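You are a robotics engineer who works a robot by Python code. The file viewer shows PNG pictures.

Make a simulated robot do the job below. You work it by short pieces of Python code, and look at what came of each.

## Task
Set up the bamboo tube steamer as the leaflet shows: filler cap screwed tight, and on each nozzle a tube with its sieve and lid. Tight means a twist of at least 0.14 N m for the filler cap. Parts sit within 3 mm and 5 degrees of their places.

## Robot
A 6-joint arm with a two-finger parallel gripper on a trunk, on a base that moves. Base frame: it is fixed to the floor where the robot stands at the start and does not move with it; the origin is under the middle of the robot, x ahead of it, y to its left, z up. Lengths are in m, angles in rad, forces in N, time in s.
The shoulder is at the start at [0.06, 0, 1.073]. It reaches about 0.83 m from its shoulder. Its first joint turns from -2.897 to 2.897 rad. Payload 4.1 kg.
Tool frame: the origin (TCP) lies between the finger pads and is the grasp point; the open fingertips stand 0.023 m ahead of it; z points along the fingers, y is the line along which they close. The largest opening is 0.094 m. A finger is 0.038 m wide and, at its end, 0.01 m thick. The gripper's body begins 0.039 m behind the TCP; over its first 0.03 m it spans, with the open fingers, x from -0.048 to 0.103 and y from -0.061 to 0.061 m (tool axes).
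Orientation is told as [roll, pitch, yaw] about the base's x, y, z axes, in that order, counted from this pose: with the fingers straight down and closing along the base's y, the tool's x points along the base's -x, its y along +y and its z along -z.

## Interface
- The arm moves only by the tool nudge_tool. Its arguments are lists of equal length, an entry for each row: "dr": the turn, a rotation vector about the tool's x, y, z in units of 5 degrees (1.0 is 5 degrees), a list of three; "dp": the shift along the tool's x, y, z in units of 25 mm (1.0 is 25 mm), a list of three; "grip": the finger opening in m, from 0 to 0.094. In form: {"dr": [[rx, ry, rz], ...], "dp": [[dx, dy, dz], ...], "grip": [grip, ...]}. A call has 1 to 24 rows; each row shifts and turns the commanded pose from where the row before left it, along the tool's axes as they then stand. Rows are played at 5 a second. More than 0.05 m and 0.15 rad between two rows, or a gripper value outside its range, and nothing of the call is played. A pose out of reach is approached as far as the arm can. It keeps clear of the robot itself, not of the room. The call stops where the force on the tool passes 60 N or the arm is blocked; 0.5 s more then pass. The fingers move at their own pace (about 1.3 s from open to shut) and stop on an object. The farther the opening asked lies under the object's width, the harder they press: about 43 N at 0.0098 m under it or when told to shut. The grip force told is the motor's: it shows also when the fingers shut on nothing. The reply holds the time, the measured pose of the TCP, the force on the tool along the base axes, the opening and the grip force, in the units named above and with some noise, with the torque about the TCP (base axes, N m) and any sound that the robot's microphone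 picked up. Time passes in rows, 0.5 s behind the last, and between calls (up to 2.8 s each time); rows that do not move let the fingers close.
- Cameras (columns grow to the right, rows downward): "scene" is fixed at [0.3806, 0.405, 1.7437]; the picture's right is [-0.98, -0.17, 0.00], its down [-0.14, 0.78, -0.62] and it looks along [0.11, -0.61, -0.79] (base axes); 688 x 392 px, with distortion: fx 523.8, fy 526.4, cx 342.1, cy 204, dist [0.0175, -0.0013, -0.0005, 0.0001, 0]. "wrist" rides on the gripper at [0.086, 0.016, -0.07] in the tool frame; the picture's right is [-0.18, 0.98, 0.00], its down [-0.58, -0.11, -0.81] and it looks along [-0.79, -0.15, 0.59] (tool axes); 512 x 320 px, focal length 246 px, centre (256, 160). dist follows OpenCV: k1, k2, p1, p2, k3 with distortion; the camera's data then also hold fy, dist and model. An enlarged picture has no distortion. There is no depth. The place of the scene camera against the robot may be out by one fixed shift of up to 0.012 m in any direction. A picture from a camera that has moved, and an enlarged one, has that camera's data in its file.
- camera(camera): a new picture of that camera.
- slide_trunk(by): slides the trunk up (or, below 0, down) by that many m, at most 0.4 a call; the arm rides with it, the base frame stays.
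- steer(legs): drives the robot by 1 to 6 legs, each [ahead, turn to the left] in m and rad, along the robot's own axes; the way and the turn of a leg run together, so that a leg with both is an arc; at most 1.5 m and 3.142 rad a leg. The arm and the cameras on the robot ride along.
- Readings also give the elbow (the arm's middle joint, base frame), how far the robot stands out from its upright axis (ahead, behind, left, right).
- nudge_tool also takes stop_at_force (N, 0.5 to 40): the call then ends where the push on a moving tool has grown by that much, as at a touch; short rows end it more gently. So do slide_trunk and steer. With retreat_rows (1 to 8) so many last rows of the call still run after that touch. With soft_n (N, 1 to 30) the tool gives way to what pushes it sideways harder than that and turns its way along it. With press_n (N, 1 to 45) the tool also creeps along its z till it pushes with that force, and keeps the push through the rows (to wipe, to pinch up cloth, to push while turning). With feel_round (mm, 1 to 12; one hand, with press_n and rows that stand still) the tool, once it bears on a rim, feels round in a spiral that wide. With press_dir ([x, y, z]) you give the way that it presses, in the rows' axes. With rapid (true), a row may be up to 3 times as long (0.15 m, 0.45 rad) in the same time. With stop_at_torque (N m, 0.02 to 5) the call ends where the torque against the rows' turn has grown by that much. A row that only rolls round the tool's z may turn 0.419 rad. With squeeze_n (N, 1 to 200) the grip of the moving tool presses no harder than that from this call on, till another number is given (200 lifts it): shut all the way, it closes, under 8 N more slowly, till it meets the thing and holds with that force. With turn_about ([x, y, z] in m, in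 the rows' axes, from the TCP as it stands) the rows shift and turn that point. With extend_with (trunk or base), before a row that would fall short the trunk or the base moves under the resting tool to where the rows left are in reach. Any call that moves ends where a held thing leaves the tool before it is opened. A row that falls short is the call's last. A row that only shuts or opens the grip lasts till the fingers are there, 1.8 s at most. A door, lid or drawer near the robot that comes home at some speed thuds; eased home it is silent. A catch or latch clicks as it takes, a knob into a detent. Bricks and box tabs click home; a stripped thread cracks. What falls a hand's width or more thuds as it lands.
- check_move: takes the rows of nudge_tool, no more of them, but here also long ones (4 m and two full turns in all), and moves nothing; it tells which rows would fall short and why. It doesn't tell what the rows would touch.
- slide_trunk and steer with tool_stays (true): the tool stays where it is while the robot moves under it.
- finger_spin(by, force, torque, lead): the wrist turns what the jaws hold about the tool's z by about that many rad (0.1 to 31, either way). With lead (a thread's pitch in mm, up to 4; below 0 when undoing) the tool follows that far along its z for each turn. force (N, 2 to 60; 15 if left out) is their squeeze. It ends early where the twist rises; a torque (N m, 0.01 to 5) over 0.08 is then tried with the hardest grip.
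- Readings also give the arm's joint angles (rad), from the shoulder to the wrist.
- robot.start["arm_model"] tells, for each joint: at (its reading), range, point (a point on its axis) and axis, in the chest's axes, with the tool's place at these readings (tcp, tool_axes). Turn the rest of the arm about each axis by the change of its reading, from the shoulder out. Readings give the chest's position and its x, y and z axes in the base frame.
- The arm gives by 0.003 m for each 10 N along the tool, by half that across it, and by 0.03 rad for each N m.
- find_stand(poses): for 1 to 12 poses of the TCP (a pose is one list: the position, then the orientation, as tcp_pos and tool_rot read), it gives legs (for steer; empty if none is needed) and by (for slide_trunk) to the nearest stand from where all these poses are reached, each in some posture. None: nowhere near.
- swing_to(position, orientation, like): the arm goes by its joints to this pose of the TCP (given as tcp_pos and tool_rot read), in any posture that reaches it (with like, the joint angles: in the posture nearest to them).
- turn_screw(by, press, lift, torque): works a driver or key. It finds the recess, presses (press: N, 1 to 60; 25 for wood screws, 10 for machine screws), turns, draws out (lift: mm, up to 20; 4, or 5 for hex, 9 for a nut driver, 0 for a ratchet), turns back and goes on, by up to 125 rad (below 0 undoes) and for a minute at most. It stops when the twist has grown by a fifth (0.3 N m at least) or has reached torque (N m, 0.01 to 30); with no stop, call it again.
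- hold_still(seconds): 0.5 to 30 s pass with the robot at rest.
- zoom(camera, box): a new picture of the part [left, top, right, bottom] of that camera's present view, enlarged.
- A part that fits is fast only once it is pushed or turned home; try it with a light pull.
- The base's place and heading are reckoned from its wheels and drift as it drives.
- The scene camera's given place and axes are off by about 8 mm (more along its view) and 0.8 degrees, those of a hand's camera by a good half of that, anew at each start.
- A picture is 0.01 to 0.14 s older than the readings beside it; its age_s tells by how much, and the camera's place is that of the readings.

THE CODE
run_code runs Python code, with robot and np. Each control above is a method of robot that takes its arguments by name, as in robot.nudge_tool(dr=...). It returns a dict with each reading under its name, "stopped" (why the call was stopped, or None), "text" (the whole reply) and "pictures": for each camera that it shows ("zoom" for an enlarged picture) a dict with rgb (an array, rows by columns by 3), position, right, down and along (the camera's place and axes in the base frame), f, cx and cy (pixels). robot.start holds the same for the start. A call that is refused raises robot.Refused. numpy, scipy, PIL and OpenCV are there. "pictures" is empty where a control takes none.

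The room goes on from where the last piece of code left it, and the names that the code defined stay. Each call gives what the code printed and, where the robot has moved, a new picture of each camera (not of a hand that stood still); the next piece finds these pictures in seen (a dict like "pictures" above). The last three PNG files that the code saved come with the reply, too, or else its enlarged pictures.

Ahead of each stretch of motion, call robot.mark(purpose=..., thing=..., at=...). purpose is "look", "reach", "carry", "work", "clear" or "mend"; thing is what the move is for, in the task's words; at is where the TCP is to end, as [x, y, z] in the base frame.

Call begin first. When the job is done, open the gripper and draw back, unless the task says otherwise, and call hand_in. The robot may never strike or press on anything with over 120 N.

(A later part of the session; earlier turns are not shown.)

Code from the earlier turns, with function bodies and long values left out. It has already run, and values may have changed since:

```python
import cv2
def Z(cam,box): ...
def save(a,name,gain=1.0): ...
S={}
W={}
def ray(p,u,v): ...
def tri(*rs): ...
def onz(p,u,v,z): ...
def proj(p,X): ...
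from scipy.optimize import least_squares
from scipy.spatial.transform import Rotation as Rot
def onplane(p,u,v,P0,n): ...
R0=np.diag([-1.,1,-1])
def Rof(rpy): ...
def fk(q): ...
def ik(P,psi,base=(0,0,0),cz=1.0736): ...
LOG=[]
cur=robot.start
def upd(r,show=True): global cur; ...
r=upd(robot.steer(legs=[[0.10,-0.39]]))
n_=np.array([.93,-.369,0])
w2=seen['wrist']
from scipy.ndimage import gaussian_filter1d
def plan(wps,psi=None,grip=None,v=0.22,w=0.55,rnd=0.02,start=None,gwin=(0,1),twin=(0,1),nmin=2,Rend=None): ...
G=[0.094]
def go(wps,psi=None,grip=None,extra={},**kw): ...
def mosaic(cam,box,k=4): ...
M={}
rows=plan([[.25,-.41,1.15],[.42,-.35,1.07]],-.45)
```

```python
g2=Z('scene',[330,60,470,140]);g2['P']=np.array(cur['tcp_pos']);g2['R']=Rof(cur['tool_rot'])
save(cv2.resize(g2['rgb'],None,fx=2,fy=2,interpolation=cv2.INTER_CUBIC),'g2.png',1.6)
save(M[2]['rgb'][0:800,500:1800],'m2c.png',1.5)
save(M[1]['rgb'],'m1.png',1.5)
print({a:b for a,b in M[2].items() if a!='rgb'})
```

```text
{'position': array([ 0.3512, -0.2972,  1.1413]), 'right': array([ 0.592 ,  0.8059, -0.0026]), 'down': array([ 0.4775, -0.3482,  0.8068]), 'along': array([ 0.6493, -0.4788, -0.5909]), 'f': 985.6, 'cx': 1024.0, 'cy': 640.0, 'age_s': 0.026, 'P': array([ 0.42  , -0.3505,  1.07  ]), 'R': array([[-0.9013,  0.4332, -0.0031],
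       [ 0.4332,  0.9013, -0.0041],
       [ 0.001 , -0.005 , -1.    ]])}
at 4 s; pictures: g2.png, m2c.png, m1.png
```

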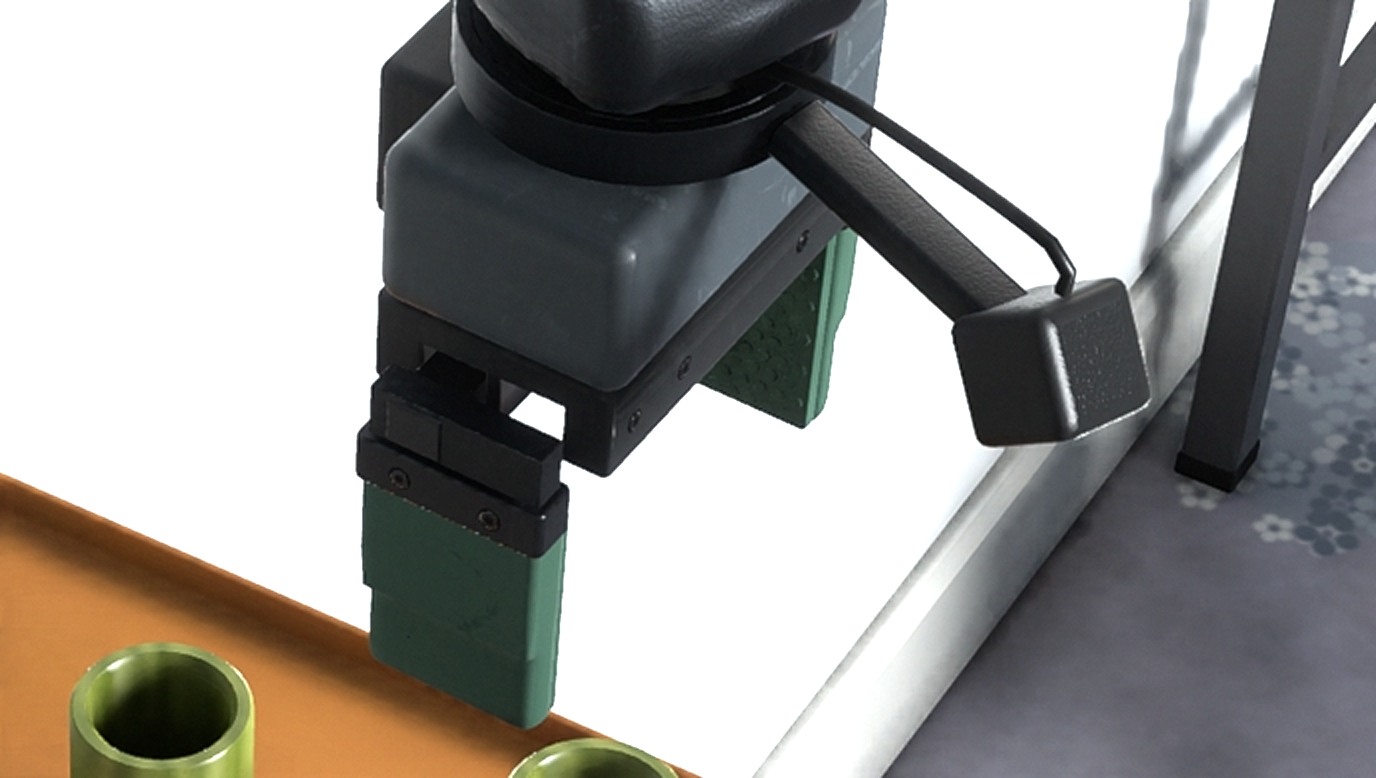

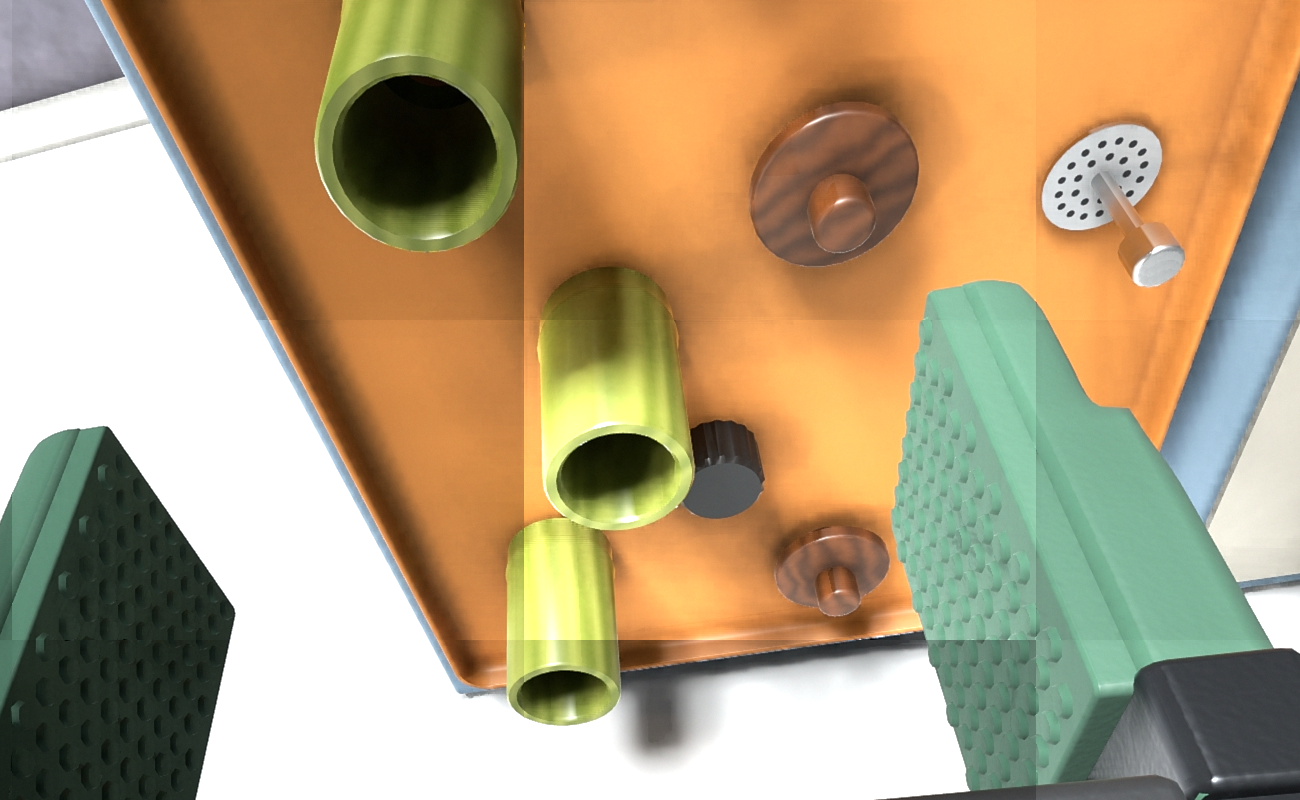

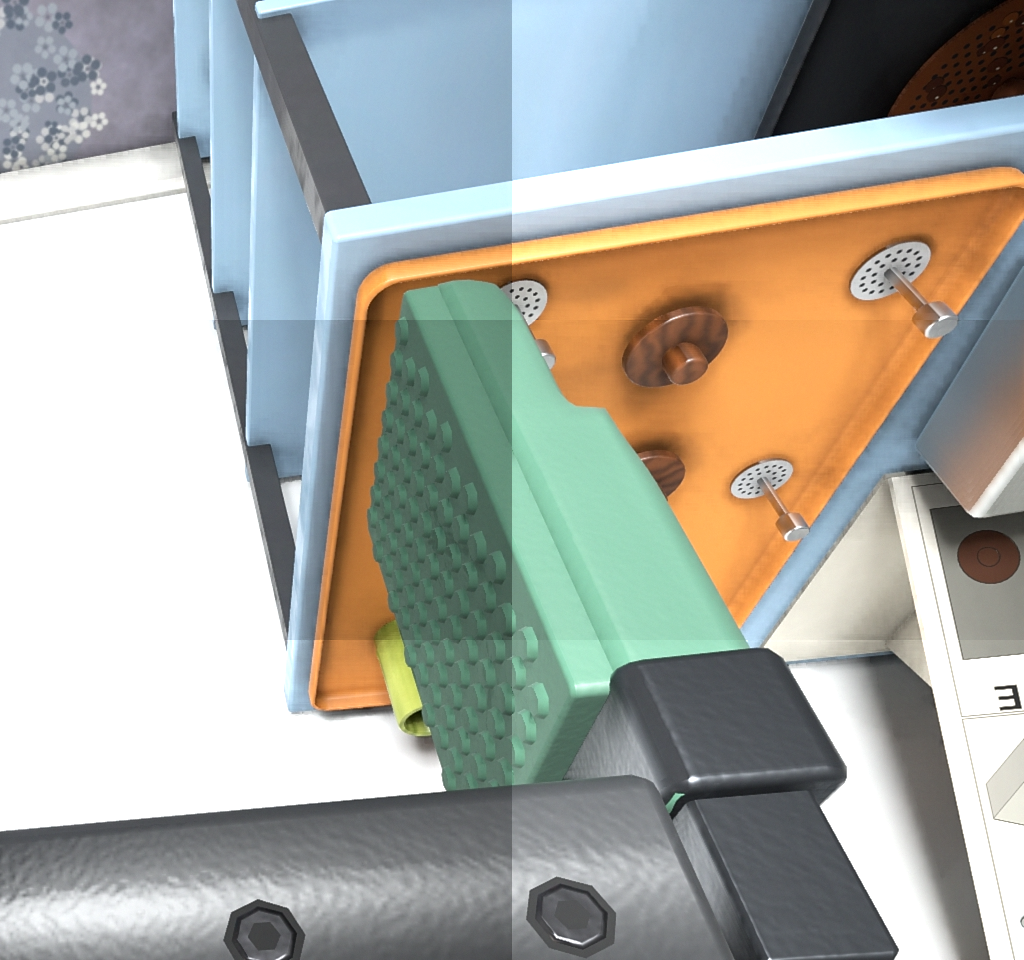

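```python
for i in range(6):
    r=robot.camera(camera='wrist');p=r['pictures']['wrist']
    print([k for k in r] if i==0 else '',r.get('tcp_pos'),r.get('tool_rot'),p['position'],p['right'],p['along'])
print(r['text'])
for r in [robot.start]+LOG:
    if 'wrist' in r['pictures']:
        p=r['pictures']['wrist'];R=Rof(r['tool_rot'])
        print(R.T@(p['position']-r['tcp_pos']),R.T@p['right'],R.T@p['down'],R.T@p['along'],p['position'])
for p in M.values():
    R=p['R'];print(R.T@(p['position']-p['P']),R.T@p['right'],R.T@p['down'],R.T@p['along'])
print(cur['text'])
```

```text
['stopped', 'text', 'taken', 'pictures'] None None [ 0.3512 -0.2972  1.1413] [ 0.592   0.8059 -0.0026] [ 0.6493 -0.4788 -0.5909]
 None None [ 0.3512 -0.2972  1.1413] [ 0.592   0.8059 -0.0026] [ 0.6493 -0.4788 -0.5909]
 None None [ 0.3512 -0.2972  1.1413] [ 0.592   0.8059 -0.0026] [ 0.6493 -0.4788 -0.5909]
 None None [ 0.3512 -0.2972  1.1413] [ 0.592   0.8059 -0.0026] [ 0.6493 -0.4788 -0.5909]
 None None [ 0.3512 -0.2972  1.1413] [ 0.592   0.8059 -0.0026] [ 0.6493 -0.4788 -0.5909]
 None None [ 0.3512 -0.2972  1.1413] [ 0.592   0.8059 -0.0026] [ 0.6493 -0.4788 -0.5909]
taken
[ 0.0844  0.0163 -0.0701] [-0.1859  0.9826  0.0011] [-0.5813 -0.109  -0.8063] [-0.7921 -0.1505  0.5915] [ 0.0471 -0.3933  1.2827]
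[ 0.0865  0.0181 -0.0704] [-0.1846  0.9828  0.0013] [-0.5806 -0.108  -0.807 ] [-0.7929 -0.1498  0.5906]
[ 0.0852  0.0179 -0.0713] [-0.1845  0.9828 -0.0025] [-0.5804 -0.111  -0.8068] [-0.7932 -0.1473  0.5909]
time_s: 4.4
tcp_pos: [0.42, -0.3505, 1.07]
tool_rot: [-0.005, 0.001, -0.448]
contact_force: [0.5, -0.7, 0.0]
moment: [-0.03, 0.02, -0.01]
gripper_width: 0.0941
gripper_force: 0.0
joint angles: [0.466, 0.183, 0.0, 1.873, -0.003, 1.084, -0.407]
elbow: [0.2158, -0.1129, 1.3734]
joints allow a turn about the tool's z of: [3.316, -2.618]
trunk travel left (down, up): [-0.503, 0.087]
robot x, y, heading: [0.0963, -0.0193, -0.392]
stands out: [0.476, 0.255, 0.268, 0.268]
chest position: [0.0985, -0.0183, 1.0726]
chest axes: [[0.9245, -0.3811, 0.0], [0.3811, 0.9245, 0.0], [0.0, 0.0, 1.0]]
at 4 s; pictures: none, as the robot has not moved
```

```python
from scipy.ndimage import map_coordinates,gaussian_filter
HE_t=np.array([0.0857,0.0164,-0.0702])
_R=np.array([[-0.185,0.9827,0.0],[-0.5808,-0.1093,-0.8067],[-0.7927,-0.1492,0.591]]).T
HE_R=Rot.from_matrix(_R).as_matrix()
def camR(p): return Rot.from_matrix(np.array([p['right'],p['down'],p['along']]).T).as_matrix()
def handpose(p):
    R=camR(p)@HE_R.T;return np.array(p['position'])-R@HE_t,R
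def fitcircle(p,C,r,tol=.0015,arcs=None,fixr=False,it=3,sig=1.0,pol=0):
    C=np.array(C,float);im=gaussian_filter(np.sqrt(p['rgb'].astype(float)+8),(sig,sig,0))
    th=np.radians(np.arange(0,360,4.))
    v=p['position']-C;a0=np.arctan2(v[1],v[0])
    if arcs is not None: th=np.concatenate([np.radians(np.arange(a,b,3.)) for a,b in arcs])+a0
    for k in range(it):
        t=tol*(1,.6,.4,.4)[k];rs=np.linspace(r-t,r+t,61)
        X=C+np.stack([np.outer(np.cos(th),rs),np.outer(np.sin(th),rs),np.zeros((len(th),61))],-1)
        uv=proj(p,X.reshape(-1,3));ok=((uv[:,0]>1)&(uv[:,1]>1)&(uv[:,0]<im.shape[1]-2)&(uv[:,1]<im.shape[0]-2)).reshape(len(th),61).all(1)
        I=np.stack([map_coordinates(im[...,c],[uv[:,1]-.5,uv[:,0]-.5],order=3,mode='nearest') for c in range(3)],-1).reshape(len(th),61,3)
        D=np.gradient(I,axis=1);Gm=np.linalg.norm(D,axis=2) if pol==0 else pol*D.sum(2)
        j=Gm[:,2:-2].argmax(1)+2;E=X[np.arange(len(th)),j][ok,:2]
        f=lambda x:np.linalg.norm(E-x[:2],axis=1)-(r if fixr else x[2])
        s=least_squares(f,[C[0],C[1],r],loss='cauchy',f_scale=.0002,x_scale=.001);C[:2]=s.x[:2];r=r if fixr else s.x[2]
    return C,r,np.median(abs(s.fun)),np.c_[E,np.full(len(E),C[2])]
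def patch(p,C,r,E=None,label='',size=230,gain=1.3):
    th=np.linspace(0,2*np.pi,90);uv=proj(p,C+r*np.c_[np.cos(th),np.sin(th),0*th]);c=proj(p,C);h=np.abs(uv-c).max()*1.5
    k=size/(2*h);A=np.array([[k,0,size/2-k*(c[0]-.5)],[0,k,size/2-k*(c[1]-.5)]])
    im=np.clip(cv2.warpAffine(p['rgb'],A,(size,size),flags=cv2.INTER_CUBIC)*gain,0,255).astype(np.uint8)
    for q in (uv[::2]-c)*k+size/2: cv2.circle(im,(int(round(q[0])),int(round(q[1]))),0,(255,0,255),-1)
    cv2.circle(im,(size//2,size//2),1,(255,0,0),-1);cv2.putText(im,label,(2,12),0,.45,(0,255,255),1)
    return im
def sheet(ims,name,n=6):
    ims=list(ims)
    while len(ims)%n: ims.append(np.zeros_like(ims[0]))
    save(np.vstack([np.hstack(ims[i:i+n]) for i in range(0,len(ims),n)]),name)
OBS={}  # (view,point)->(pic,uv,sigma)
RAD={'t':.0205,'sb':.0146,'st':.0052,'l':.0213,'cap':.0135,'n':.003,'neck':.0075}
def kind(n): return 'neck' if n=='neck' else 'cap' if n=='cap' else n[:2] if n[0]=='s' else n[0]
ZZ={'t':.955,'sb':.8905,'st':.930,'l':.901,'cap':.906,'n':.9545,'neck':.9545}
ims=[]
def obs(view,p,name,uv,**kw):
    k=kind(name);C=onz(p,uv[0],uv[1],ZZ[k]);r0=kw.pop('r',RAD[k])
    if k=='l': kw.setdefault('arcs',[(60,150),(210,300)])
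    C,r,e,E=fitcircle(p,C,r0,**kw)
    OBS[view,name]=(p,proj(p,C),{'l':2.5,'st':1.5}.get(k,1.));ims.append(patch(p,C,r,label=f'{view} {name} {r*1e3:.1f} {e*1e3:.2f}'))
S['f']=Z('scene',[320,185,434,250])
for s,n,uv in [('b','tA',(393,135)),('b','tB',(128,76)),('a','tC',(313,66)),('b','sb1',(532,331)),('c','sb3',(136,197)),('f','sb2',proj(S['f'],[.431,-.2076,.8905])),
  ('b','st1',(543,254)),('c','st2',(460,288)),('c','st3',(130,121)),('a','cap',(309,302)),('c','lA',(532,152)),('c','lB',(291,69)),('a','lC',(114,316)),
  ('d','n1',(435,93)),('d','n2',(333,254)),('e','n3',(313,127)),('d','neck',(221,98))]:
    obs('S',S[s],n,uv)
for s,n,uv in [('a','tA',(213,269)),('b','tB',(196,159)),('b','tC',(84,248)),('a','sb1',(247,68)),('a','st1',(258,128)),('c','n2',(232,208)),('c','n3',(349,217))]:
    obs(0,W[s],n,uv)
for n,uv in [('sb2',(890,271)),('sb3',(762,480)),('st2',(941,326)),('st3',(796,533))]: obs(1,M[1],n,uv)
for n,uv in [('tA',(916,157)),('tB',(1119,479)),('tC',(1065,695)),('sb3',(1602,178)),('st3',(1659,265)),('cap',(1222,490)),('lB',(1336,189)),('lC',(1333,569))]: obs(2,M[2],n,uv)
sheet(ims,'fit.png')
```

```text
at 4 s; pictures: fit.png
```

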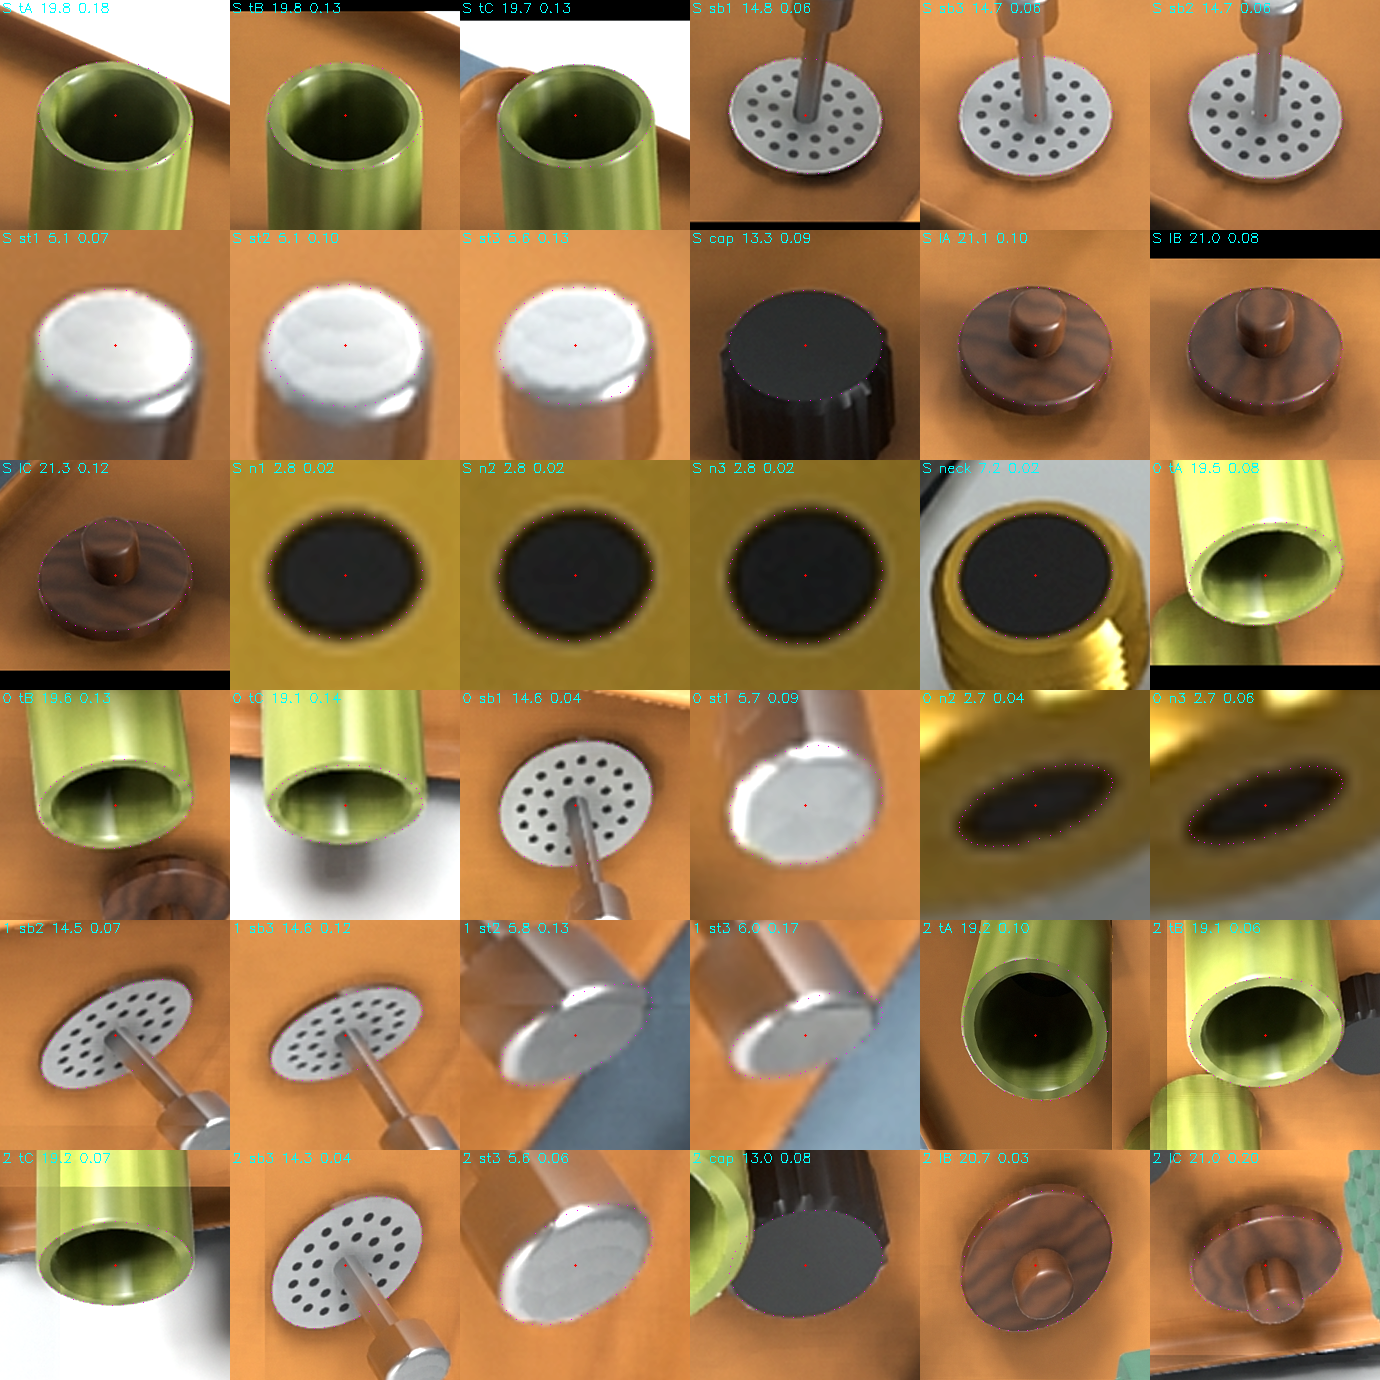

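```python
FING=[(M[2],(1,-1),(607,427)),(M[2],(-1,-1),(735,610)),(M[2],(1,1),(1428,292)),(M[2],(-1,1),(1394,520))]
SF=[(g2,M[2],(1,-1),(803/2,428/2))]
XY0={'tA':(.416,-.377),'tB':(.512,-.39),'tC':(.591,-.461),'s1':(.358,-.353),'s2':(.431,-.208),'s3':(.55,-.257),'lA':(.416,-.294),'lB':(.505,-.317),'lC':(.651,-.376),
'cap':(.58,-.39),'n1':(.504,-.136),'n2':(.523,-.074),'n3':(.541,-.013),'neck':(.568,-.123)}
def xyname(n): return 's'+n[2:] if n[0]=='s' else n
EXTRA=[]
def corr(p,view,T):
    q=dict(p)
    if view=='S' or (isinstance(view,str) and view[0]=='S'):
        pos=p['position']+T['sc'][:3];R=Rot.from_rotvec(T['sc'][3:]).as_matrix()@camR(p);q['f']=p['f']*(1+T['f'][0])
    else:
        P,Rh=handpose(p)
        pos=p['position']+Rh@T['wc'][:3];R=camR(p)@Rot.from_rotvec(T['wc'][3:]).as_matrix();q['f']=p['f']*(1+T['f'][1])
        if ('v',view) in T:
            d=T['v',view];pos=pos+d[:3];R=Rot.from_rotvec(d[3:]).as_matrix()@R
    q['position']=pos;q['right'],q['down'],q['along']=R.T
    return q
def pt(n,T): return np.r_[T['xy',xyname(n)],T['z',kind(n)]]
def BA(show=True,res=False):
    global T,SD
    pr={'sc':(np.zeros(6),[.012]*3+[.015]*3),'wc':(np.zeros(6),[.004]*3+[.008]*3),'f':(np.zeros(2),[.004,.004]),'fing':(np.array([.0185,.048,.023]),[.001,.001,.001])}
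    for v in {k[0] for k in OBS}:
        if not isinstance(v,str): pr['v',v]=(np.zeros(6),[.005,.005,.001,.001,.001,.008] if v==0 else [.0007]*3+[.002]*3 if v==1 else [.0003]*3+[.001]*3)
    for n in {k[1] for k in OBS}:
        pr['xy',xyname(n)]=(np.array(XY0[xyname(n)]),[.05,.05]);pr['z',kind(n)]=(np.array([ZZ[kind(n)]]),[.05])
    keys=list(pr);x0=np.concatenate([pr[k][0] for k in keys]);sg=np.concatenate([pr[k][1] for k in keys]);ix=np.cumsum([0]+[len(pr[k][0]) for k in keys])
    un=lambda x:{k:x[ix[i]:ix[i+1]] for i,k in enumerate(keys)}
    def f(y):
        T=un(x0+y*sg);o=[];cc={}
        for (v,n),(p,uv,s) in OBS.items():
            if (id(p),v) not in cc: cc[id(p),v]=corr(p,v,T)
            o.append((proj(cc[id(p),v],pt(n,T))-uv)/s)
        for p,sn,uv in FING:
            P,R=handpose(p);o.append((proj(corr(p,None,T),P+R@(T['fing']*[sn[0],sn[1],1]))-uv)/3)
        for p,w,sn,uv in SF:
            P,R=handpose(w);o.append((proj(corr(p,'S',T),P+R@(T['fing']*[sn[0],sn[1],1]))-uv)/2)
        for e in EXTRA: o.append(np.atleast_1d(e(T)))
        return np.concatenate(o+[y])
    s=least_squares(f,np.zeros(len(x0)),loss='soft_l1',f_scale=2.)
    T=un(x0+s.x*sg);SD=un(np.sqrt(np.diag(np.linalg.inv(s.jac.T@s.jac)))*sg)
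    print('cost',s.cost,len(s.fun)-len(x0))
    if show:
        for k in sorted(keys,key=str):
            if k[0]!='v' or res: print(k,T[k],'+-',SD[k])
    bad=[(k,s.fun[2*i:2*i+2].round(1)) for i,k in enumerate(OBS) if abs(s.fun[2*i:2*i+2]).max()>1.5];print(bad)
    print('fing res',s.fun[2*len(OBS):-len(x0)].round(1))
BA(res=True)
```

```text
cost 6.171357906203306 82
('v', 0) [-0.0001  0.0011 -0.     -0.0001  0.0001  0.0012] +- [0.0018 0.0016 0.0009 0.001  0.001  0.0027]
('v', 1) [ 0.0002 -0.      0.0002  0.0003 -0.001  -0.0003] +- [0.0007 0.0007 0.0007 0.0019 0.0016 0.0017]
('v', 2) [-0.0001  0.     -0.0001 -0.0001  0.0002  0.0001] +- [0.0003 0.0003 0.0003 0.001  0.001  0.001 ]
('xy', 'cap') [ 0.5869 -0.3869] +- [0.0018 0.0014]
('xy', 'lA') [ 0.4212 -0.2887] +- [0.0014 0.0018]
('xy', 'lB') [ 0.5121 -0.3134] +- [0.0015 0.0013]
('xy', 'lC') [ 0.6602 -0.3756] +- [0.0024 0.0017]
('xy', 'n1') [ 0.5119 -0.1281] +- [0.0016 0.0017]
('xy', 'n2') [ 0.5317 -0.0653] +- [0.0018 0.0019]
('xy', 'n3') [ 0.5516 -0.0027] +- [0.0021 0.0022]
('xy', 'neck') [ 0.5769 -0.1121] +- [0.0099 0.0271]
('xy', 's1') [ 0.3613 -0.3485] +- [0.0011 0.0012]
('xy', 's2') [ 0.4364 -0.1998] +- [0.0013 0.0013]
('xy', 's3') [ 0.5587 -0.2536] +- [0.0016 0.0013]
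('xy', 'tA') [ 0.4188 -0.3737] +- [0.0011 0.0011]
('xy', 'tB') [ 0.5178 -0.3888] +- [0.0014 0.0012]
('xy', 'tC') [ 0.5977 -0.4625] +- [0.0018 0.0017]
('z', 'cap') [0.8952] +- [0.0024]
('z', 'l') [0.8874] +- [0.0025]
('z', 'n') [0.9448] +- [0.0026]
('z', 'neck') [0.9495] +- [0.0411]
('z', 'sb') [0.8775] +- [0.0023]
('z', 'st') [0.9192] +- [0.0022]
('z', 't') [0.9451] +- [0.0021]
f [-0.0019 -0.0001] +- [0.004  0.0035]
fing [0.0181 0.0478 0.023 ] +- [0.0004 0.0007 0.001 ]
sc [ 0.004   0.0144  0.0129  0.0092 -0.0081 -0.0105] +- [0.0052 0.0062 0.0062 0.0044 0.0038 0.004 ]
wc [ 0.0021  0.0007  0.0009  0.0048 -0.0041  0.0077] +- [0.0014 0.0005 0.0017 0.0025 0.0033 0.0028]
[]
fing res [ 0.1 -0.1 -0.3 -0.6  0.2 -0.  -0.1  0.7  0.   0.2]
at 4 s; pictures: none, as the robot has not moved
```

```python
DIFF=[]
def hp():
    """hand pose from the wrist camera's pose, which is steadier than the TCP reading"""
    return handpose(robot.camera(camera='wrist')['pictures']['wrist'])
def upd(r,show=True):
    global cur
    cur=r;LOG.append(r)
    P,R=handpose(r['pictures']['wrist']) if 'wrist' in r['pictures'] else hp()
    DIFF.append(np.r_[R.T@(np.array(r['tcp_pos'])-P),Rot.from_matrix(R.T@Rof(r['tool_rot'])).as_rotvec()])
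    if show:
        print('t',r['time_s'],'stop',r['stopped'],'P',P,'rpy',Rot.from_matrix(R@R0).as_euler('xyz'),'F',r['contact_force'],'M',r['moment'],'w',r['gripper_width'],r['gripper_force'])
        std=('time_s','tcp_pos','tool_rot','contact_force','moment','gripper_','joint','elbow','trunk','robot x','stands','chest')
        ex=[l for l in r['text'].split('\n') if not l.startswith(std)]
        if ex: print('   ',ex)
    return r
def go(wps,psi=None,grip=None,extra={},**kw):
    kw.setdefault('start',hp())
    rows=plan(wps,psi,grip,**kw)
    r=robot.nudge_tool(**rows,**extra);G[0]=rows['grip'][-1]
    return upd(r)
robot.mark(purpose='reach',thing='filler cap',at=[0.587,-0.387,0.907])
go([[.52,-.37,1.04],[.578,-.380,0.995]],-.7,grip=.046,rnd=.04)
M[3]=mosaic('wrist',[0,0,512,240]);save(M[3]['rgb'][:,400:1900],'m3.png',1.3)
print(handpose(M[3]),DIFF)
```

```text
t 6.1 stop None P [ 0.5785 -0.3804  0.9944] rpy [-0.0032  0.0033 -0.7048] F [0.5, 0.1, 0.3] M [-0.01, 0.05, 0.01] w 0.0465 0.0
(array([ 0.5785, -0.3804,  0.9944]), array([[-0.7617,  0.6479, -0.0046],
       [ 0.6479,  0.7617, -0.0003],
       [ 0.0033, -0.0032, -1.    ]])) [array([-0.0006, -0.0013, -0.0002, -0.0002, -0.0023,  0.0002])]
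at 6 s; pictures: scene, wrist, m3.png
```

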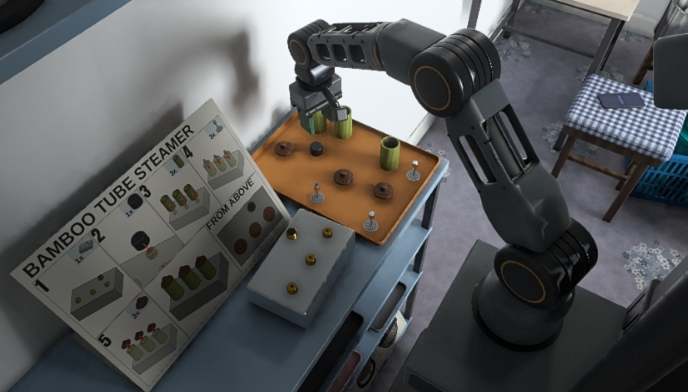

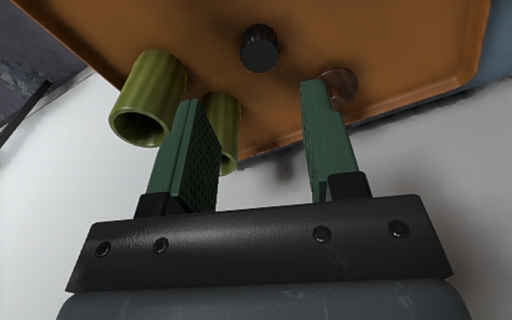

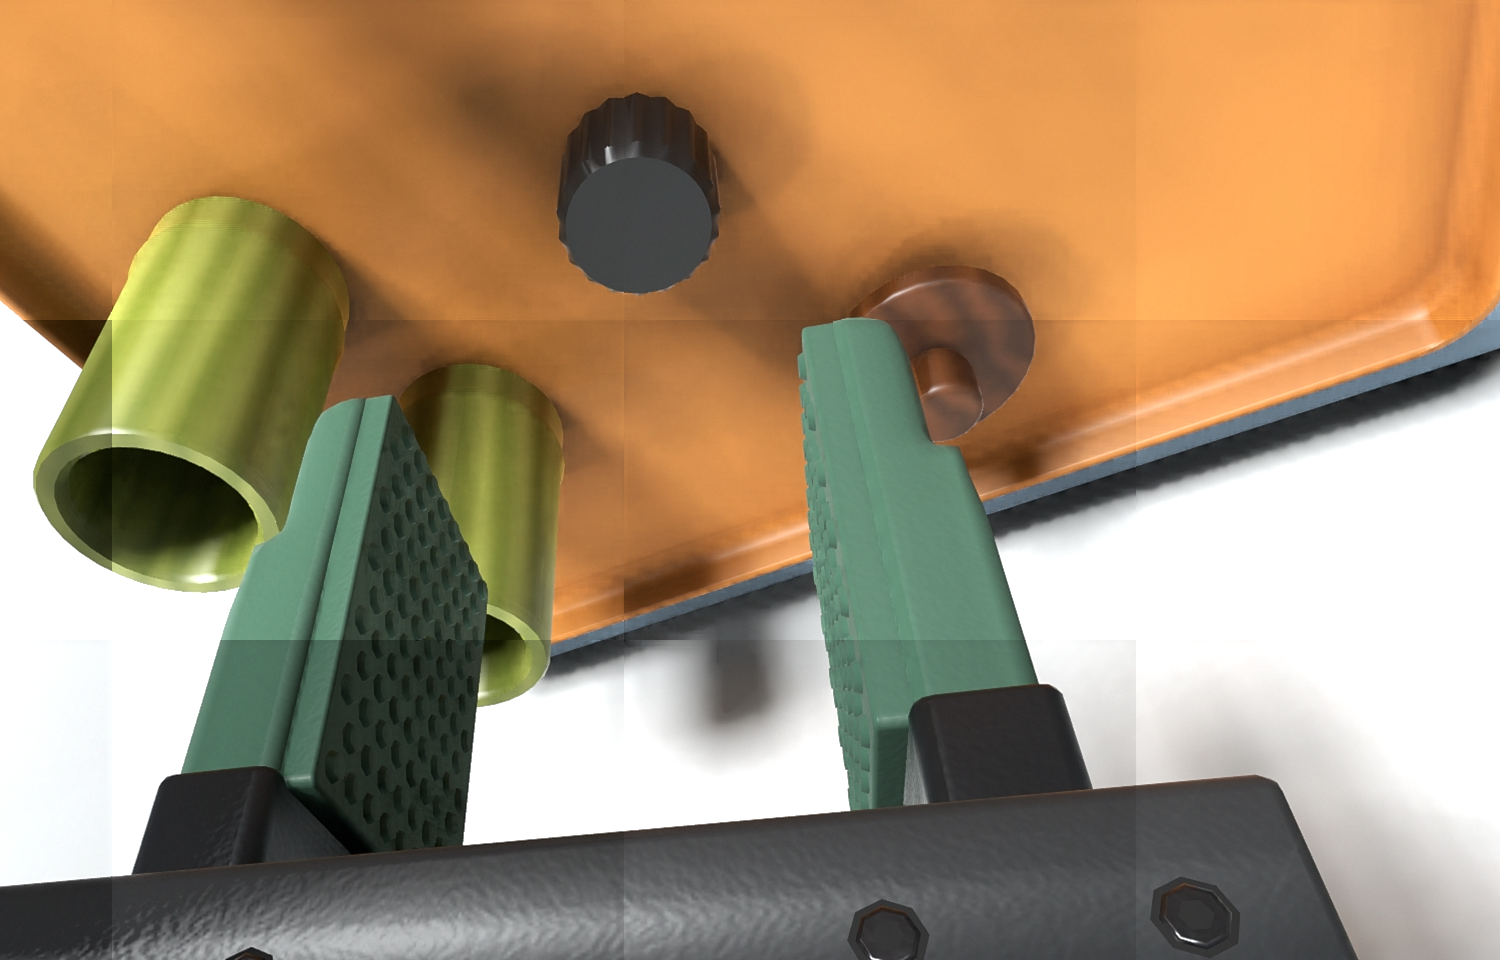

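```python
RAD.update({'t':.0200,'sb':.0149,'cap':.0135,'l':.0215,'n':.0029,'neck':.0074})
def obs2(view,p,name,uv=None,s=None,**kw):
    k=kind(name);q=corr(p,view,T);C0=pt(name,T);C=C0 if uv is None else onz(q,uv[0],uv[1],C0[2]);r0=kw.pop('r',RAD[k])
    if k=='l': kw.setdefault('arcs',[(60,150),(210,300)])
    C,r,e,E=fitcircle(q,C,r0,**kw)
    print(view,name,C,'d',(C-C0)[:2]*1e3,'r',round(r*1e3,2))
    OBS[view,name]=(p,proj(q,C),s or {'l':2.5,'st':1.5,'t':1.5}.get(k,1.));ims.append(patch(q,C,r,label=f'{view} {name} {r*1e3:.1f} {e*1e3:.2f}',size=300))
ims=[]
obs2(3,M[3],'cap',(1039,224));obs2(3,M[3],'tB',(565,510),arcs=[(-170,70)])
sheet(ims,'fit.png',2)
EXTRA.append(lambda T:(T['z','neck']-T['z','n'])/.003)
BA()
q=corr(M[3],3,T);C=pt('cap',T)
def depth_on_cyl(q,uv,C,r):
    o,d=ray(q,*uv);a=d[:2]@d[:2];b=2*d[:2]@(o-C)[:2];c=(o-C)[:2]@(o-C)[:2]-r*r
    return o+d*(-b-np.sqrt(max(0,b*b-4*a*c)))/(2*a)
print('cap bottom',depth_on_cyl(q,(1037,93),C,.015),'tube bottom',depth_on_cyl(q,(655,201),pt('tB',T),.0205))
qs=corr(S['d'],'S',T)
print('nozzle bottom',depth_on_cyl(qs,(335,302),pt('n2',T),.010),'neck bottom',depth_on_cyl(qs,(226,149),pt('neck',T),.0103))
Ph,Rh=handpose(M[3])
for uv in [(1678,783),(1000,832)]:
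    X=onplane(q,*uv,Ph+Rh@[0,0,-.039],Rh[:,2]);print('rail',Rh.T@(X-Ph))
print('wall',onz(q,1500,492,.873)@n_,onz(q,1000,660,.873)@n_)
```

```text
3 cap [ 0.5876 -0.3873  0.8952] d [ 0.739  -0.4411] r 13.43
3 tB [ 0.536  -0.4556  0.9451] d [ 18.1238 -66.8676] r 20.12
cost 504.5248051312387 87
('xy', 'cap') [ 0.5855 -0.3847] +- [0.0011 0.0014]
('xy', 'lA') [ 0.4217 -0.2886] +- [0.0014 0.0018]
('xy', 'lB') [ 0.5119 -0.314 ] +- [0.0012 0.0012]
('xy', 'lC') [ 0.659  -0.3761] +- [0.0015 0.0016]
('xy', 'n1') [ 0.5119 -0.1293] +- [0.0014 0.0016]
('xy', 'n2') [ 0.5319 -0.0674] +- [0.0016 0.0016]
('xy', 'n3') [ 0.5518 -0.0054] +- [0.0018 0.0018]
('xy', 'neck') [ 0.5776 -0.1169] +- [0.0017 0.0025]
('xy', 's1') [ 0.3621 -0.3478] +- [0.0011 0.0012]
('xy', 's2') [ 0.4371 -0.2013] +- [0.0012 0.0012]
('xy', 's3') [ 0.5586 -0.2551] +- [0.0011 0.0012]
('xy', 'tA') [ 0.4187 -0.3727] +- [0.001 0.001]
('xy', 'tB') [ 0.5169 -0.389 ] +- [0.0009 0.0011]
('xy', 'tC') [ 0.596  -0.4616] +- [0.001  0.0013]
('z', 'cap') [0.9011] +- [0.0022]
('z', 'l') [0.8919] +- [0.0021]
('z', 'n') [0.9506] +- [0.0023]
('z', 'neck') [0.9506] +- [0.0037]
('z', 'sb') [0.8817] +- [0.0019]
('z', 'st') [0.9229] +- [0.0018]
('z', 't') [0.9495] +- [0.0017]
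f [-0.0019  0.0012] +- [0.0039 0.0036]
fing [0.0182 0.0477 0.023 ] +- [0.0004 0.0007 0.001 ]
sc [ 0.0036  0.0057  0.0139  0.0136 -0.012  -0.0137] +- [0.0052 0.0053 0.0057 0.0045 0.0036 0.004 ]
wc [ 0.0028  0.0007  0.0018 -0.0029 -0.0039  0.0126] +- [0.0014 0.0005 0.0017 0.0025 0.0032 0.0027]
[(('S', 'tB'), array([ 0.3, -1.6])), ((2, 'tB'), array([-2.1,  2.3])), ((2, 'cap'), array([ 5.6, -1. ])), ((3, 'tB'), array([   1.7, -235.9]))]
fing res [-0.3  0.8 -0.1 -0.1  0.2 -0.3 -0.1  0.3 -0.4  2.7  0. ]
cap bottom [ 0.5762 -0.3729  0.8828] tube bottom [ 0.5268 -0.371   0.9735]
nozzle bottom [ 0.53   -0.0576  0.9391] neck bottom [ 0.5747 -0.107   0.9382]
rail [ 0.0266  0.0468 -0.039 ]
rail [ 0.0287  0.0039 -0.039 ]
wall 0.8310170711989364 0.8302564499613381
at 6 s; pictures: fit.png
```

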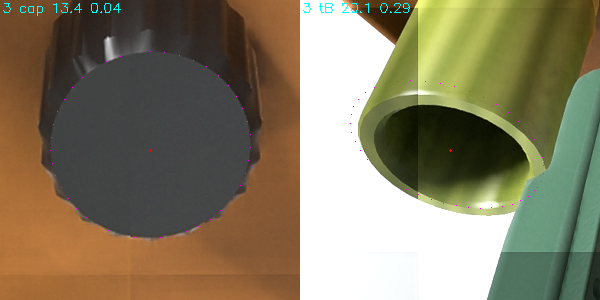

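```python
del OBS[3,'tB']
BA()
a=Z('scene',[265,95,379,160]);b=Z('scene',[325,120,439,185]);c=Z('scene',[295,165,409,230]);d=Z('scene',[255,215,369,280])
save(np.vstack([np.hstack([a['rgb'],b['rgb']]),np.hstack([c['rgb'],d['rgb']])]),'s1.png',1.3)
print(cur['text'])
```

```text
cost 6.483501639065646 85
('xy', 'cap') [ 0.5877 -0.3875] +- [0.001  0.0012]
('xy', 'lA') [ 0.4215 -0.2889] +- [0.0013 0.0018]
('xy', 'lB') [ 0.5127 -0.3137] +- [0.0012 0.0012]
('xy', 'lC') [ 0.6612 -0.3762] +- [0.0016 0.0016]
('xy', 'n1') [ 0.5125 -0.128 ] +- [0.0014 0.0016]
('xy', 'n2') [ 0.5324 -0.0651] +- [0.0016 0.0017]
('xy', 'n3') [ 0.5523 -0.0023] +- [0.0018 0.0019]
('xy', 'neck') [ 0.5788 -0.1151] +- [0.0017 0.0026]
('xy', 's1') [ 0.3615 -0.3488] +- [0.0011 0.0012]
('xy', 's2') [ 0.4368 -0.1998] +- [0.0011 0.0013]
('xy', 's3') [ 0.5594 -0.2538] +- [0.0011 0.0012]
('xy', 'tA') [ 0.419  -0.3741] +- [0.0009 0.001 ]
('xy', 'tB') [ 0.5183 -0.3892] +- [0.001  0.0011]
('xy', 'tC') [ 0.5984 -0.4633] +- [0.0011 0.0013]
('z', 'cap') [0.8945] +- [0.002]
('z', 'l') [0.8868] +- [0.0022]
('z', 'n') [0.9443] +- [0.0024]
('z', 'neck') [0.9443] +- [0.0038]
('z', 'sb') [0.8769] +- [0.0019]
('z', 'st') [0.9187] +- [0.0019]
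('z', 't') [0.9447] +- [0.0018]
f [-0.0023 -0.0003] +- [0.004  0.0035]
fing [0.0181 0.0479 0.023 ] +- [0.0004 0.0007 0.001 ]
sc [ 0.0036  0.0157  0.0143  0.0094 -0.0091 -0.0107] +- [0.005  0.0058 0.0055 0.0043 0.0036 0.0037]
wc [ 0.0022  0.0009  0.0009  0.0042 -0.005   0.0076] +- [0.0014 0.0005 0.0017 0.0024 0.0029 0.0027]
[]
fing res [ 0.1  0.  -0.3 -0.6  0.2 -0.  -0.1  0.7  0.1  0.4  0. ]
time_s: 6.1
tcp_pos: [0.5782, -0.3818, 0.9946]
tool_rot: [-0.003, 0.001, -0.705]
contact_force: [0.5, 0.1, 0.3]
moment: [-0.01, 0.05, 0.01]
gripper_width: 0.0465
gripper_force: 0.0
joint angles: [0.284, 0.686, 0.0, 1.354, -0.003, 1.103, 0.031]
elbow: [0.3323, -0.182, 1.2915]
joints allow a turn about the tool's z of: [2.967, -2.967]
trunk travel left (down, up): [-0.503, 0.087]
robot x, y, heading: [0.0963, -0.0193, -0.392]
stands out: [0.631, 0.255, 0.268, 0.268]
chest position: [0.0985, -0.0183, 1.0726]
chest axes: [[0.9245, -0.3811, 0.0], [0.3811, 0.9245, 0.0], [0.0, 0.0, 1.0]]
at 6 s; pictures: s1.png
```

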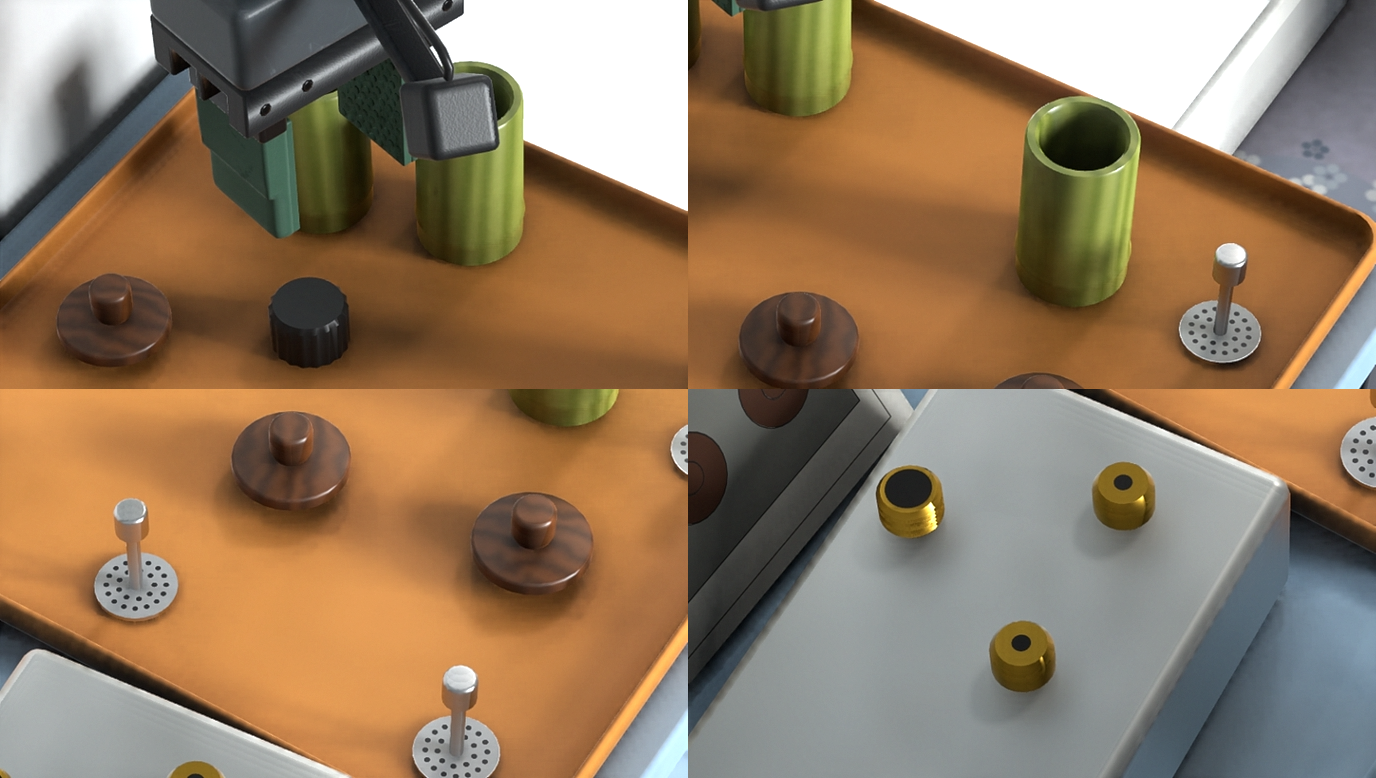

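```python
ims=[]
XY0['tD']=(.535,-.456);T['xy','tD']=np.array(XY0['tD'])
obs2(3,M[3],'tD',(559,507),arcs=[(-170,70)],tol=.002)
sheet(ims,'fit.png',1)
BA(show=False)
q=corr(M[3],3,T);C=pt('cap',T)
print('cap bottom',depth_on_cyl(q,(1037,93),C,.015),'tube bottom',depth_on_cyl(q,(655,201),pt('tD',T),.0205))
qs=corr(S['d'],'S',T)
print('nozzle bottom',depth_on_cyl(qs,(335,302),pt('n2',T),.010),'neck bottom',depth_on_cyl(qs,(226,149),pt('neck',T),.0106))
robot.mark(purpose='reach',thing='filler cap',at=[C[0],C[1],0.907])
go([[C[0],C[1],.965],[C[0],C[1],.9075]],-.7,v=.09,rnd=.012)
M[4]=mosaic('wrist',[128,60,384,220]);save(M[4]['rgb'],'m4.png',1.5)
sc4=Z('scene',[265,105,379,170]);save(sc4['rgb'],'s4.png',1.5)
```

```text
3 tD [ 0.5364 -0.4574  0.9447] d [ 1.353 -1.446] r 18.83
cost 6.484285062603503 87
[]
fing res [ 0.1  0.  -0.3 -0.6  0.2 -0.  -0.1  0.7  0.1  0.4  0. ]
cap bottom [ 0.5781 -0.376   0.8743] tube bottom [ 0.5309 -0.4377  0.8779]
nozzle bottom [ 0.5305 -0.0553  0.9327] neck bottom [ 0.5757 -0.1049  0.9321]
t 7.9 stop None P [ 0.5873 -0.3883  0.9062] rpy [ 0.0047 -0.0018 -0.6949] F [0.6, 0.5, -0.4] M [0.01, 0.0, 0.0] w 0.0465 0.0
at 8 s; pictures: scene, wrist, fit.png, m4.png, s4.png
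```

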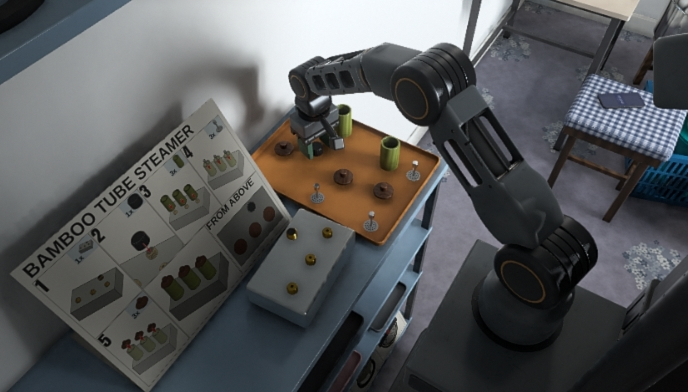

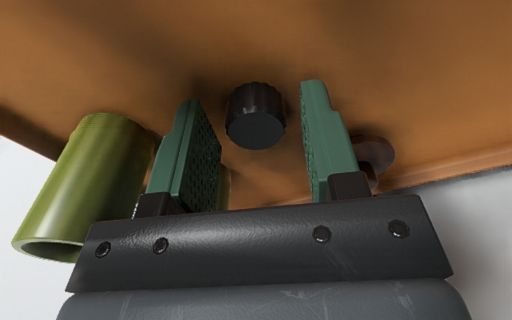

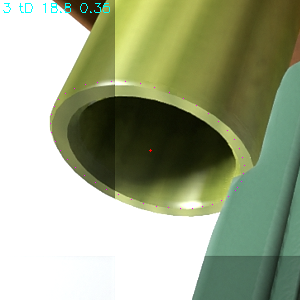

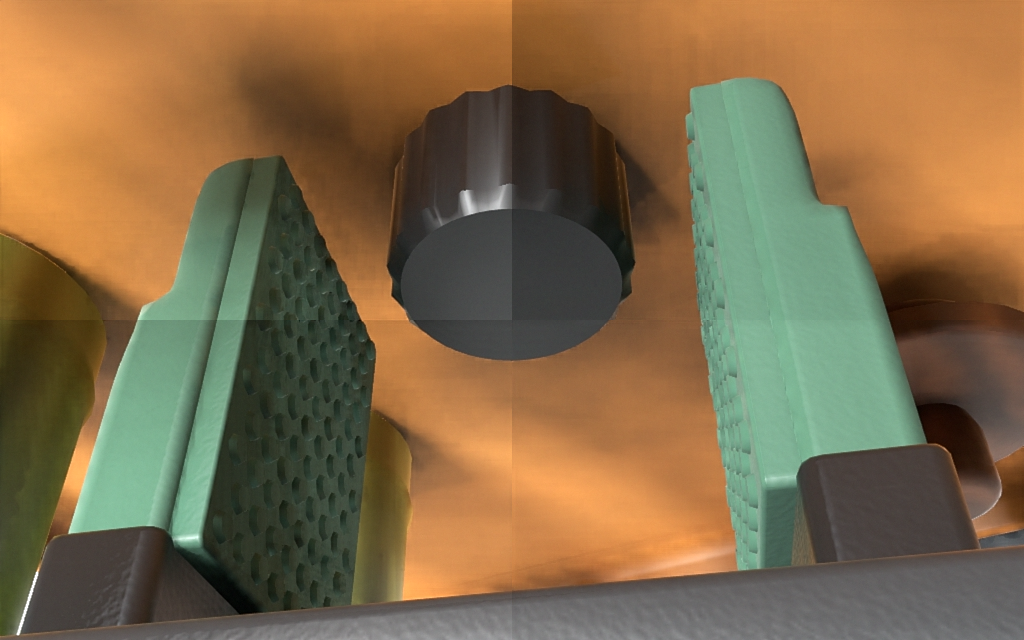

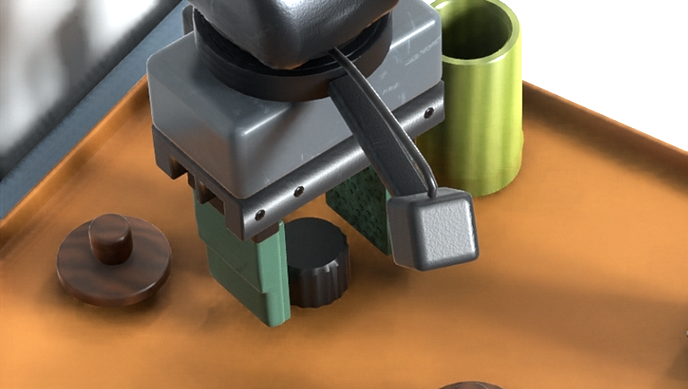

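```python
ims=[]
obs2(4,M[4],'cap',(512,283))
S['tD']=Z('scene',[300,95,414,160]);obs2('S',S['tD'],'tD',arcs=[(-120,-20),(100,240)])
OBS[3,'tD']=OBS[3,'tD'][:2]+(3.,)
sheet(ims,'fit.png',2)
# finger corner seen by the scene camera next to the cap
def mkSF(ps,pw,sx,sy,w,uv,s=2.,dy=0.):
    def f(T):
        P,R=handpose(pw);fg=T['fing'];return (proj(corr(ps,'S',T),P+R@np.array([sx*fg[0],sy*(fg[1]-.047+w/2+dy),fg[2]]))-uv)/s
    return f
EXTRA.append(mkSF(sc4,M[4],1,1,.0465,(290.5,319)))
BA(res=True)
P,R=handpose(M[4]);print('cap in tool',R.T@(pt('cap',T)-P))
# commanded pose as it would have accumulated
def H(P,R): h=np.eye(4);h[:3,:3]=R;h[:3,3]=P;return h
c=H(*handpose(M[1]))
for s_,t_,m in [((LOG[0]['tcp_pos'],Rof(LOG[0]['tool_rot'])),([.42,-.35,1.07],Rof([0,0,-.45])),2),(handpose(M[2]),([.578,-.380,0.995],Rof([0,0,-.7])),3),(handpose(M[3]),([C[0],C[1],.9075],Rof([0,0,-.7])),4)]:
    c=c@np.linalg.inv(H(*s_))@H(*t_);P,R=handpose(M[m])
    print(c[:3,3],Rot.from_matrix(c[:3,:3]@R0).as_euler('xyz'),'meas',P,Rot.from_matrix(R@R0).as_euler('xyz'))
print(np.array(DIFF))
```

```text
4 cap [ 0.5862 -0.3866  0.8945] d [-1.5307  0.9082] r 13.26
S tD [ 0.5362 -0.4582  0.9447] d [-0.1924 -0.7679] r 19.23
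cost 8.181948509418204 93
('v', 0) [-0.0007  0.0011  0.0002 -0.     -0.      0.0017] +- [0.0015 0.0015 0.0009 0.001  0.001  0.0027]
('v', 1) [ 0.0002  0.0001  0.0002  0.0006 -0.0015  0.0002] +- [0.0007 0.0007 0.0007 0.0018 0.0016 0.0017]
('v', 2) [-0.0001 -0.0001 -0.0001 -0.0002  0.0004 -0.0001] +- [0.0003 0.0003 0.0003 0.0009 0.0009 0.0009]
('v', 3) [-0.0002  0.     -0.0001  0.0001  0.0004 -0.0001] +- [0.0003 0.0003 0.0003 0.0009 0.001  0.001 ]
('v', 4) [ 0.0002 -0.      0.0002 -0.0001 -0.0003  0.0001] +- [0.0003 0.0003 0.0003 0.001  0.001  0.001 ]
('xy', 'cap') [ 0.5877 -0.388 ] +- [0.0006 0.0008]
('xy', 'lA') [ 0.421  -0.2891] +- [0.0011 0.0017]
('xy', 'lB') [ 0.5124 -0.3137] +- [0.0009 0.001 ]
('xy', 'lC') [ 0.6612 -0.3764] +- [0.0013 0.0013]
('xy', 'n1') [ 0.5124 -0.1281] +- [0.0012 0.0013]
('xy', 'n2') [ 0.5323 -0.0649] +- [0.0014 0.0014]
('xy', 'n3') [ 0.5522 -0.0019] +- [0.0016 0.0016]
('xy', 'neck') [ 0.5788 -0.115 ] +- [0.0015 0.0024]
('xy', 's1') [ 0.3609 -0.3492] +- [0.0008 0.001 ]
('xy', 's2') [ 0.4364 -0.1996] +- [0.0009 0.001 ]
('xy', 's3') [ 0.5591 -0.2536] +- [0.0008 0.0009]
('xy', 'tA') [ 0.4186 -0.3744] +- [0.0006 0.0007]
('xy', 'tB') [ 0.5182 -0.3896] +- [0.0006 0.0008]
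('xy', 'tC') [ 0.5984 -0.4638] +- [0.0007 0.001 ]
('xy', 'tD') [ 0.536  -0.4588] +- [0.0007 0.0012]
('z', 'cap') [0.8931] +- [0.0014]
('z', 'l') [0.8856] +- [0.0017]
('z', 'n') [0.9426] +- [0.0018]
('z', 'neck') [0.9426] +- [0.0035]
('z', 'sb') [0.8759] +- [0.0014]
('z', 'st') [0.9178] +- [0.0014]
('z', 't') [0.9438] +- [0.0013]
f [-0.0024 -0.0016] +- [0.0041 0.0034]
fing [0.0182 0.0481 0.023 ] +- [0.0003 0.0005 0.001 ]
sc [ 0.0042  0.0181  0.0144  0.0083 -0.0077 -0.0107] +- [0.005  0.0055 0.0053 0.0041 0.0033 0.0036]
wc [ 0.0022  0.0012  0.0004  0.0063 -0.0073  0.0062] +- [0.001  0.0004 0.0014 0.0019 0.0024 0.0025]
[]
fing res [ 0.2 -0.2 -0.2 -0.7  0.1 -0.1 -0.   0.8 -0.  -0.1  0.  -0.1 -0.3]
cap in tool [-0.      0.0004  0.013 ]
[ 0.4198 -0.3483  1.07  ] [-0.0013 -0.0004 -0.4497] meas [ 0.4213 -0.3492  1.0711] [-0.0025  0.0004 -0.4475]
[ 0.5765 -0.3793  0.9941] [ 0.0013 -0.0004 -0.7022] meas [ 0.5785 -0.3804  0.9944] [-0.0032  0.0033 -0.7048]
[ 0.5863 -0.3863  0.9072] [ 0.0045 -0.0037 -0.6974] meas [ 0.5873 -0.3883  0.9062] [ 0.0047 -0.0018 -0.6949]
[[-0.0006 -0.0013 -0.0002 -0.0002 -0.0023  0.0002]
 [-0.0009 -0.0003 -0.001   0.0007 -0.0002 -0.0009]]
at 8 s; pictures: fit.png
```

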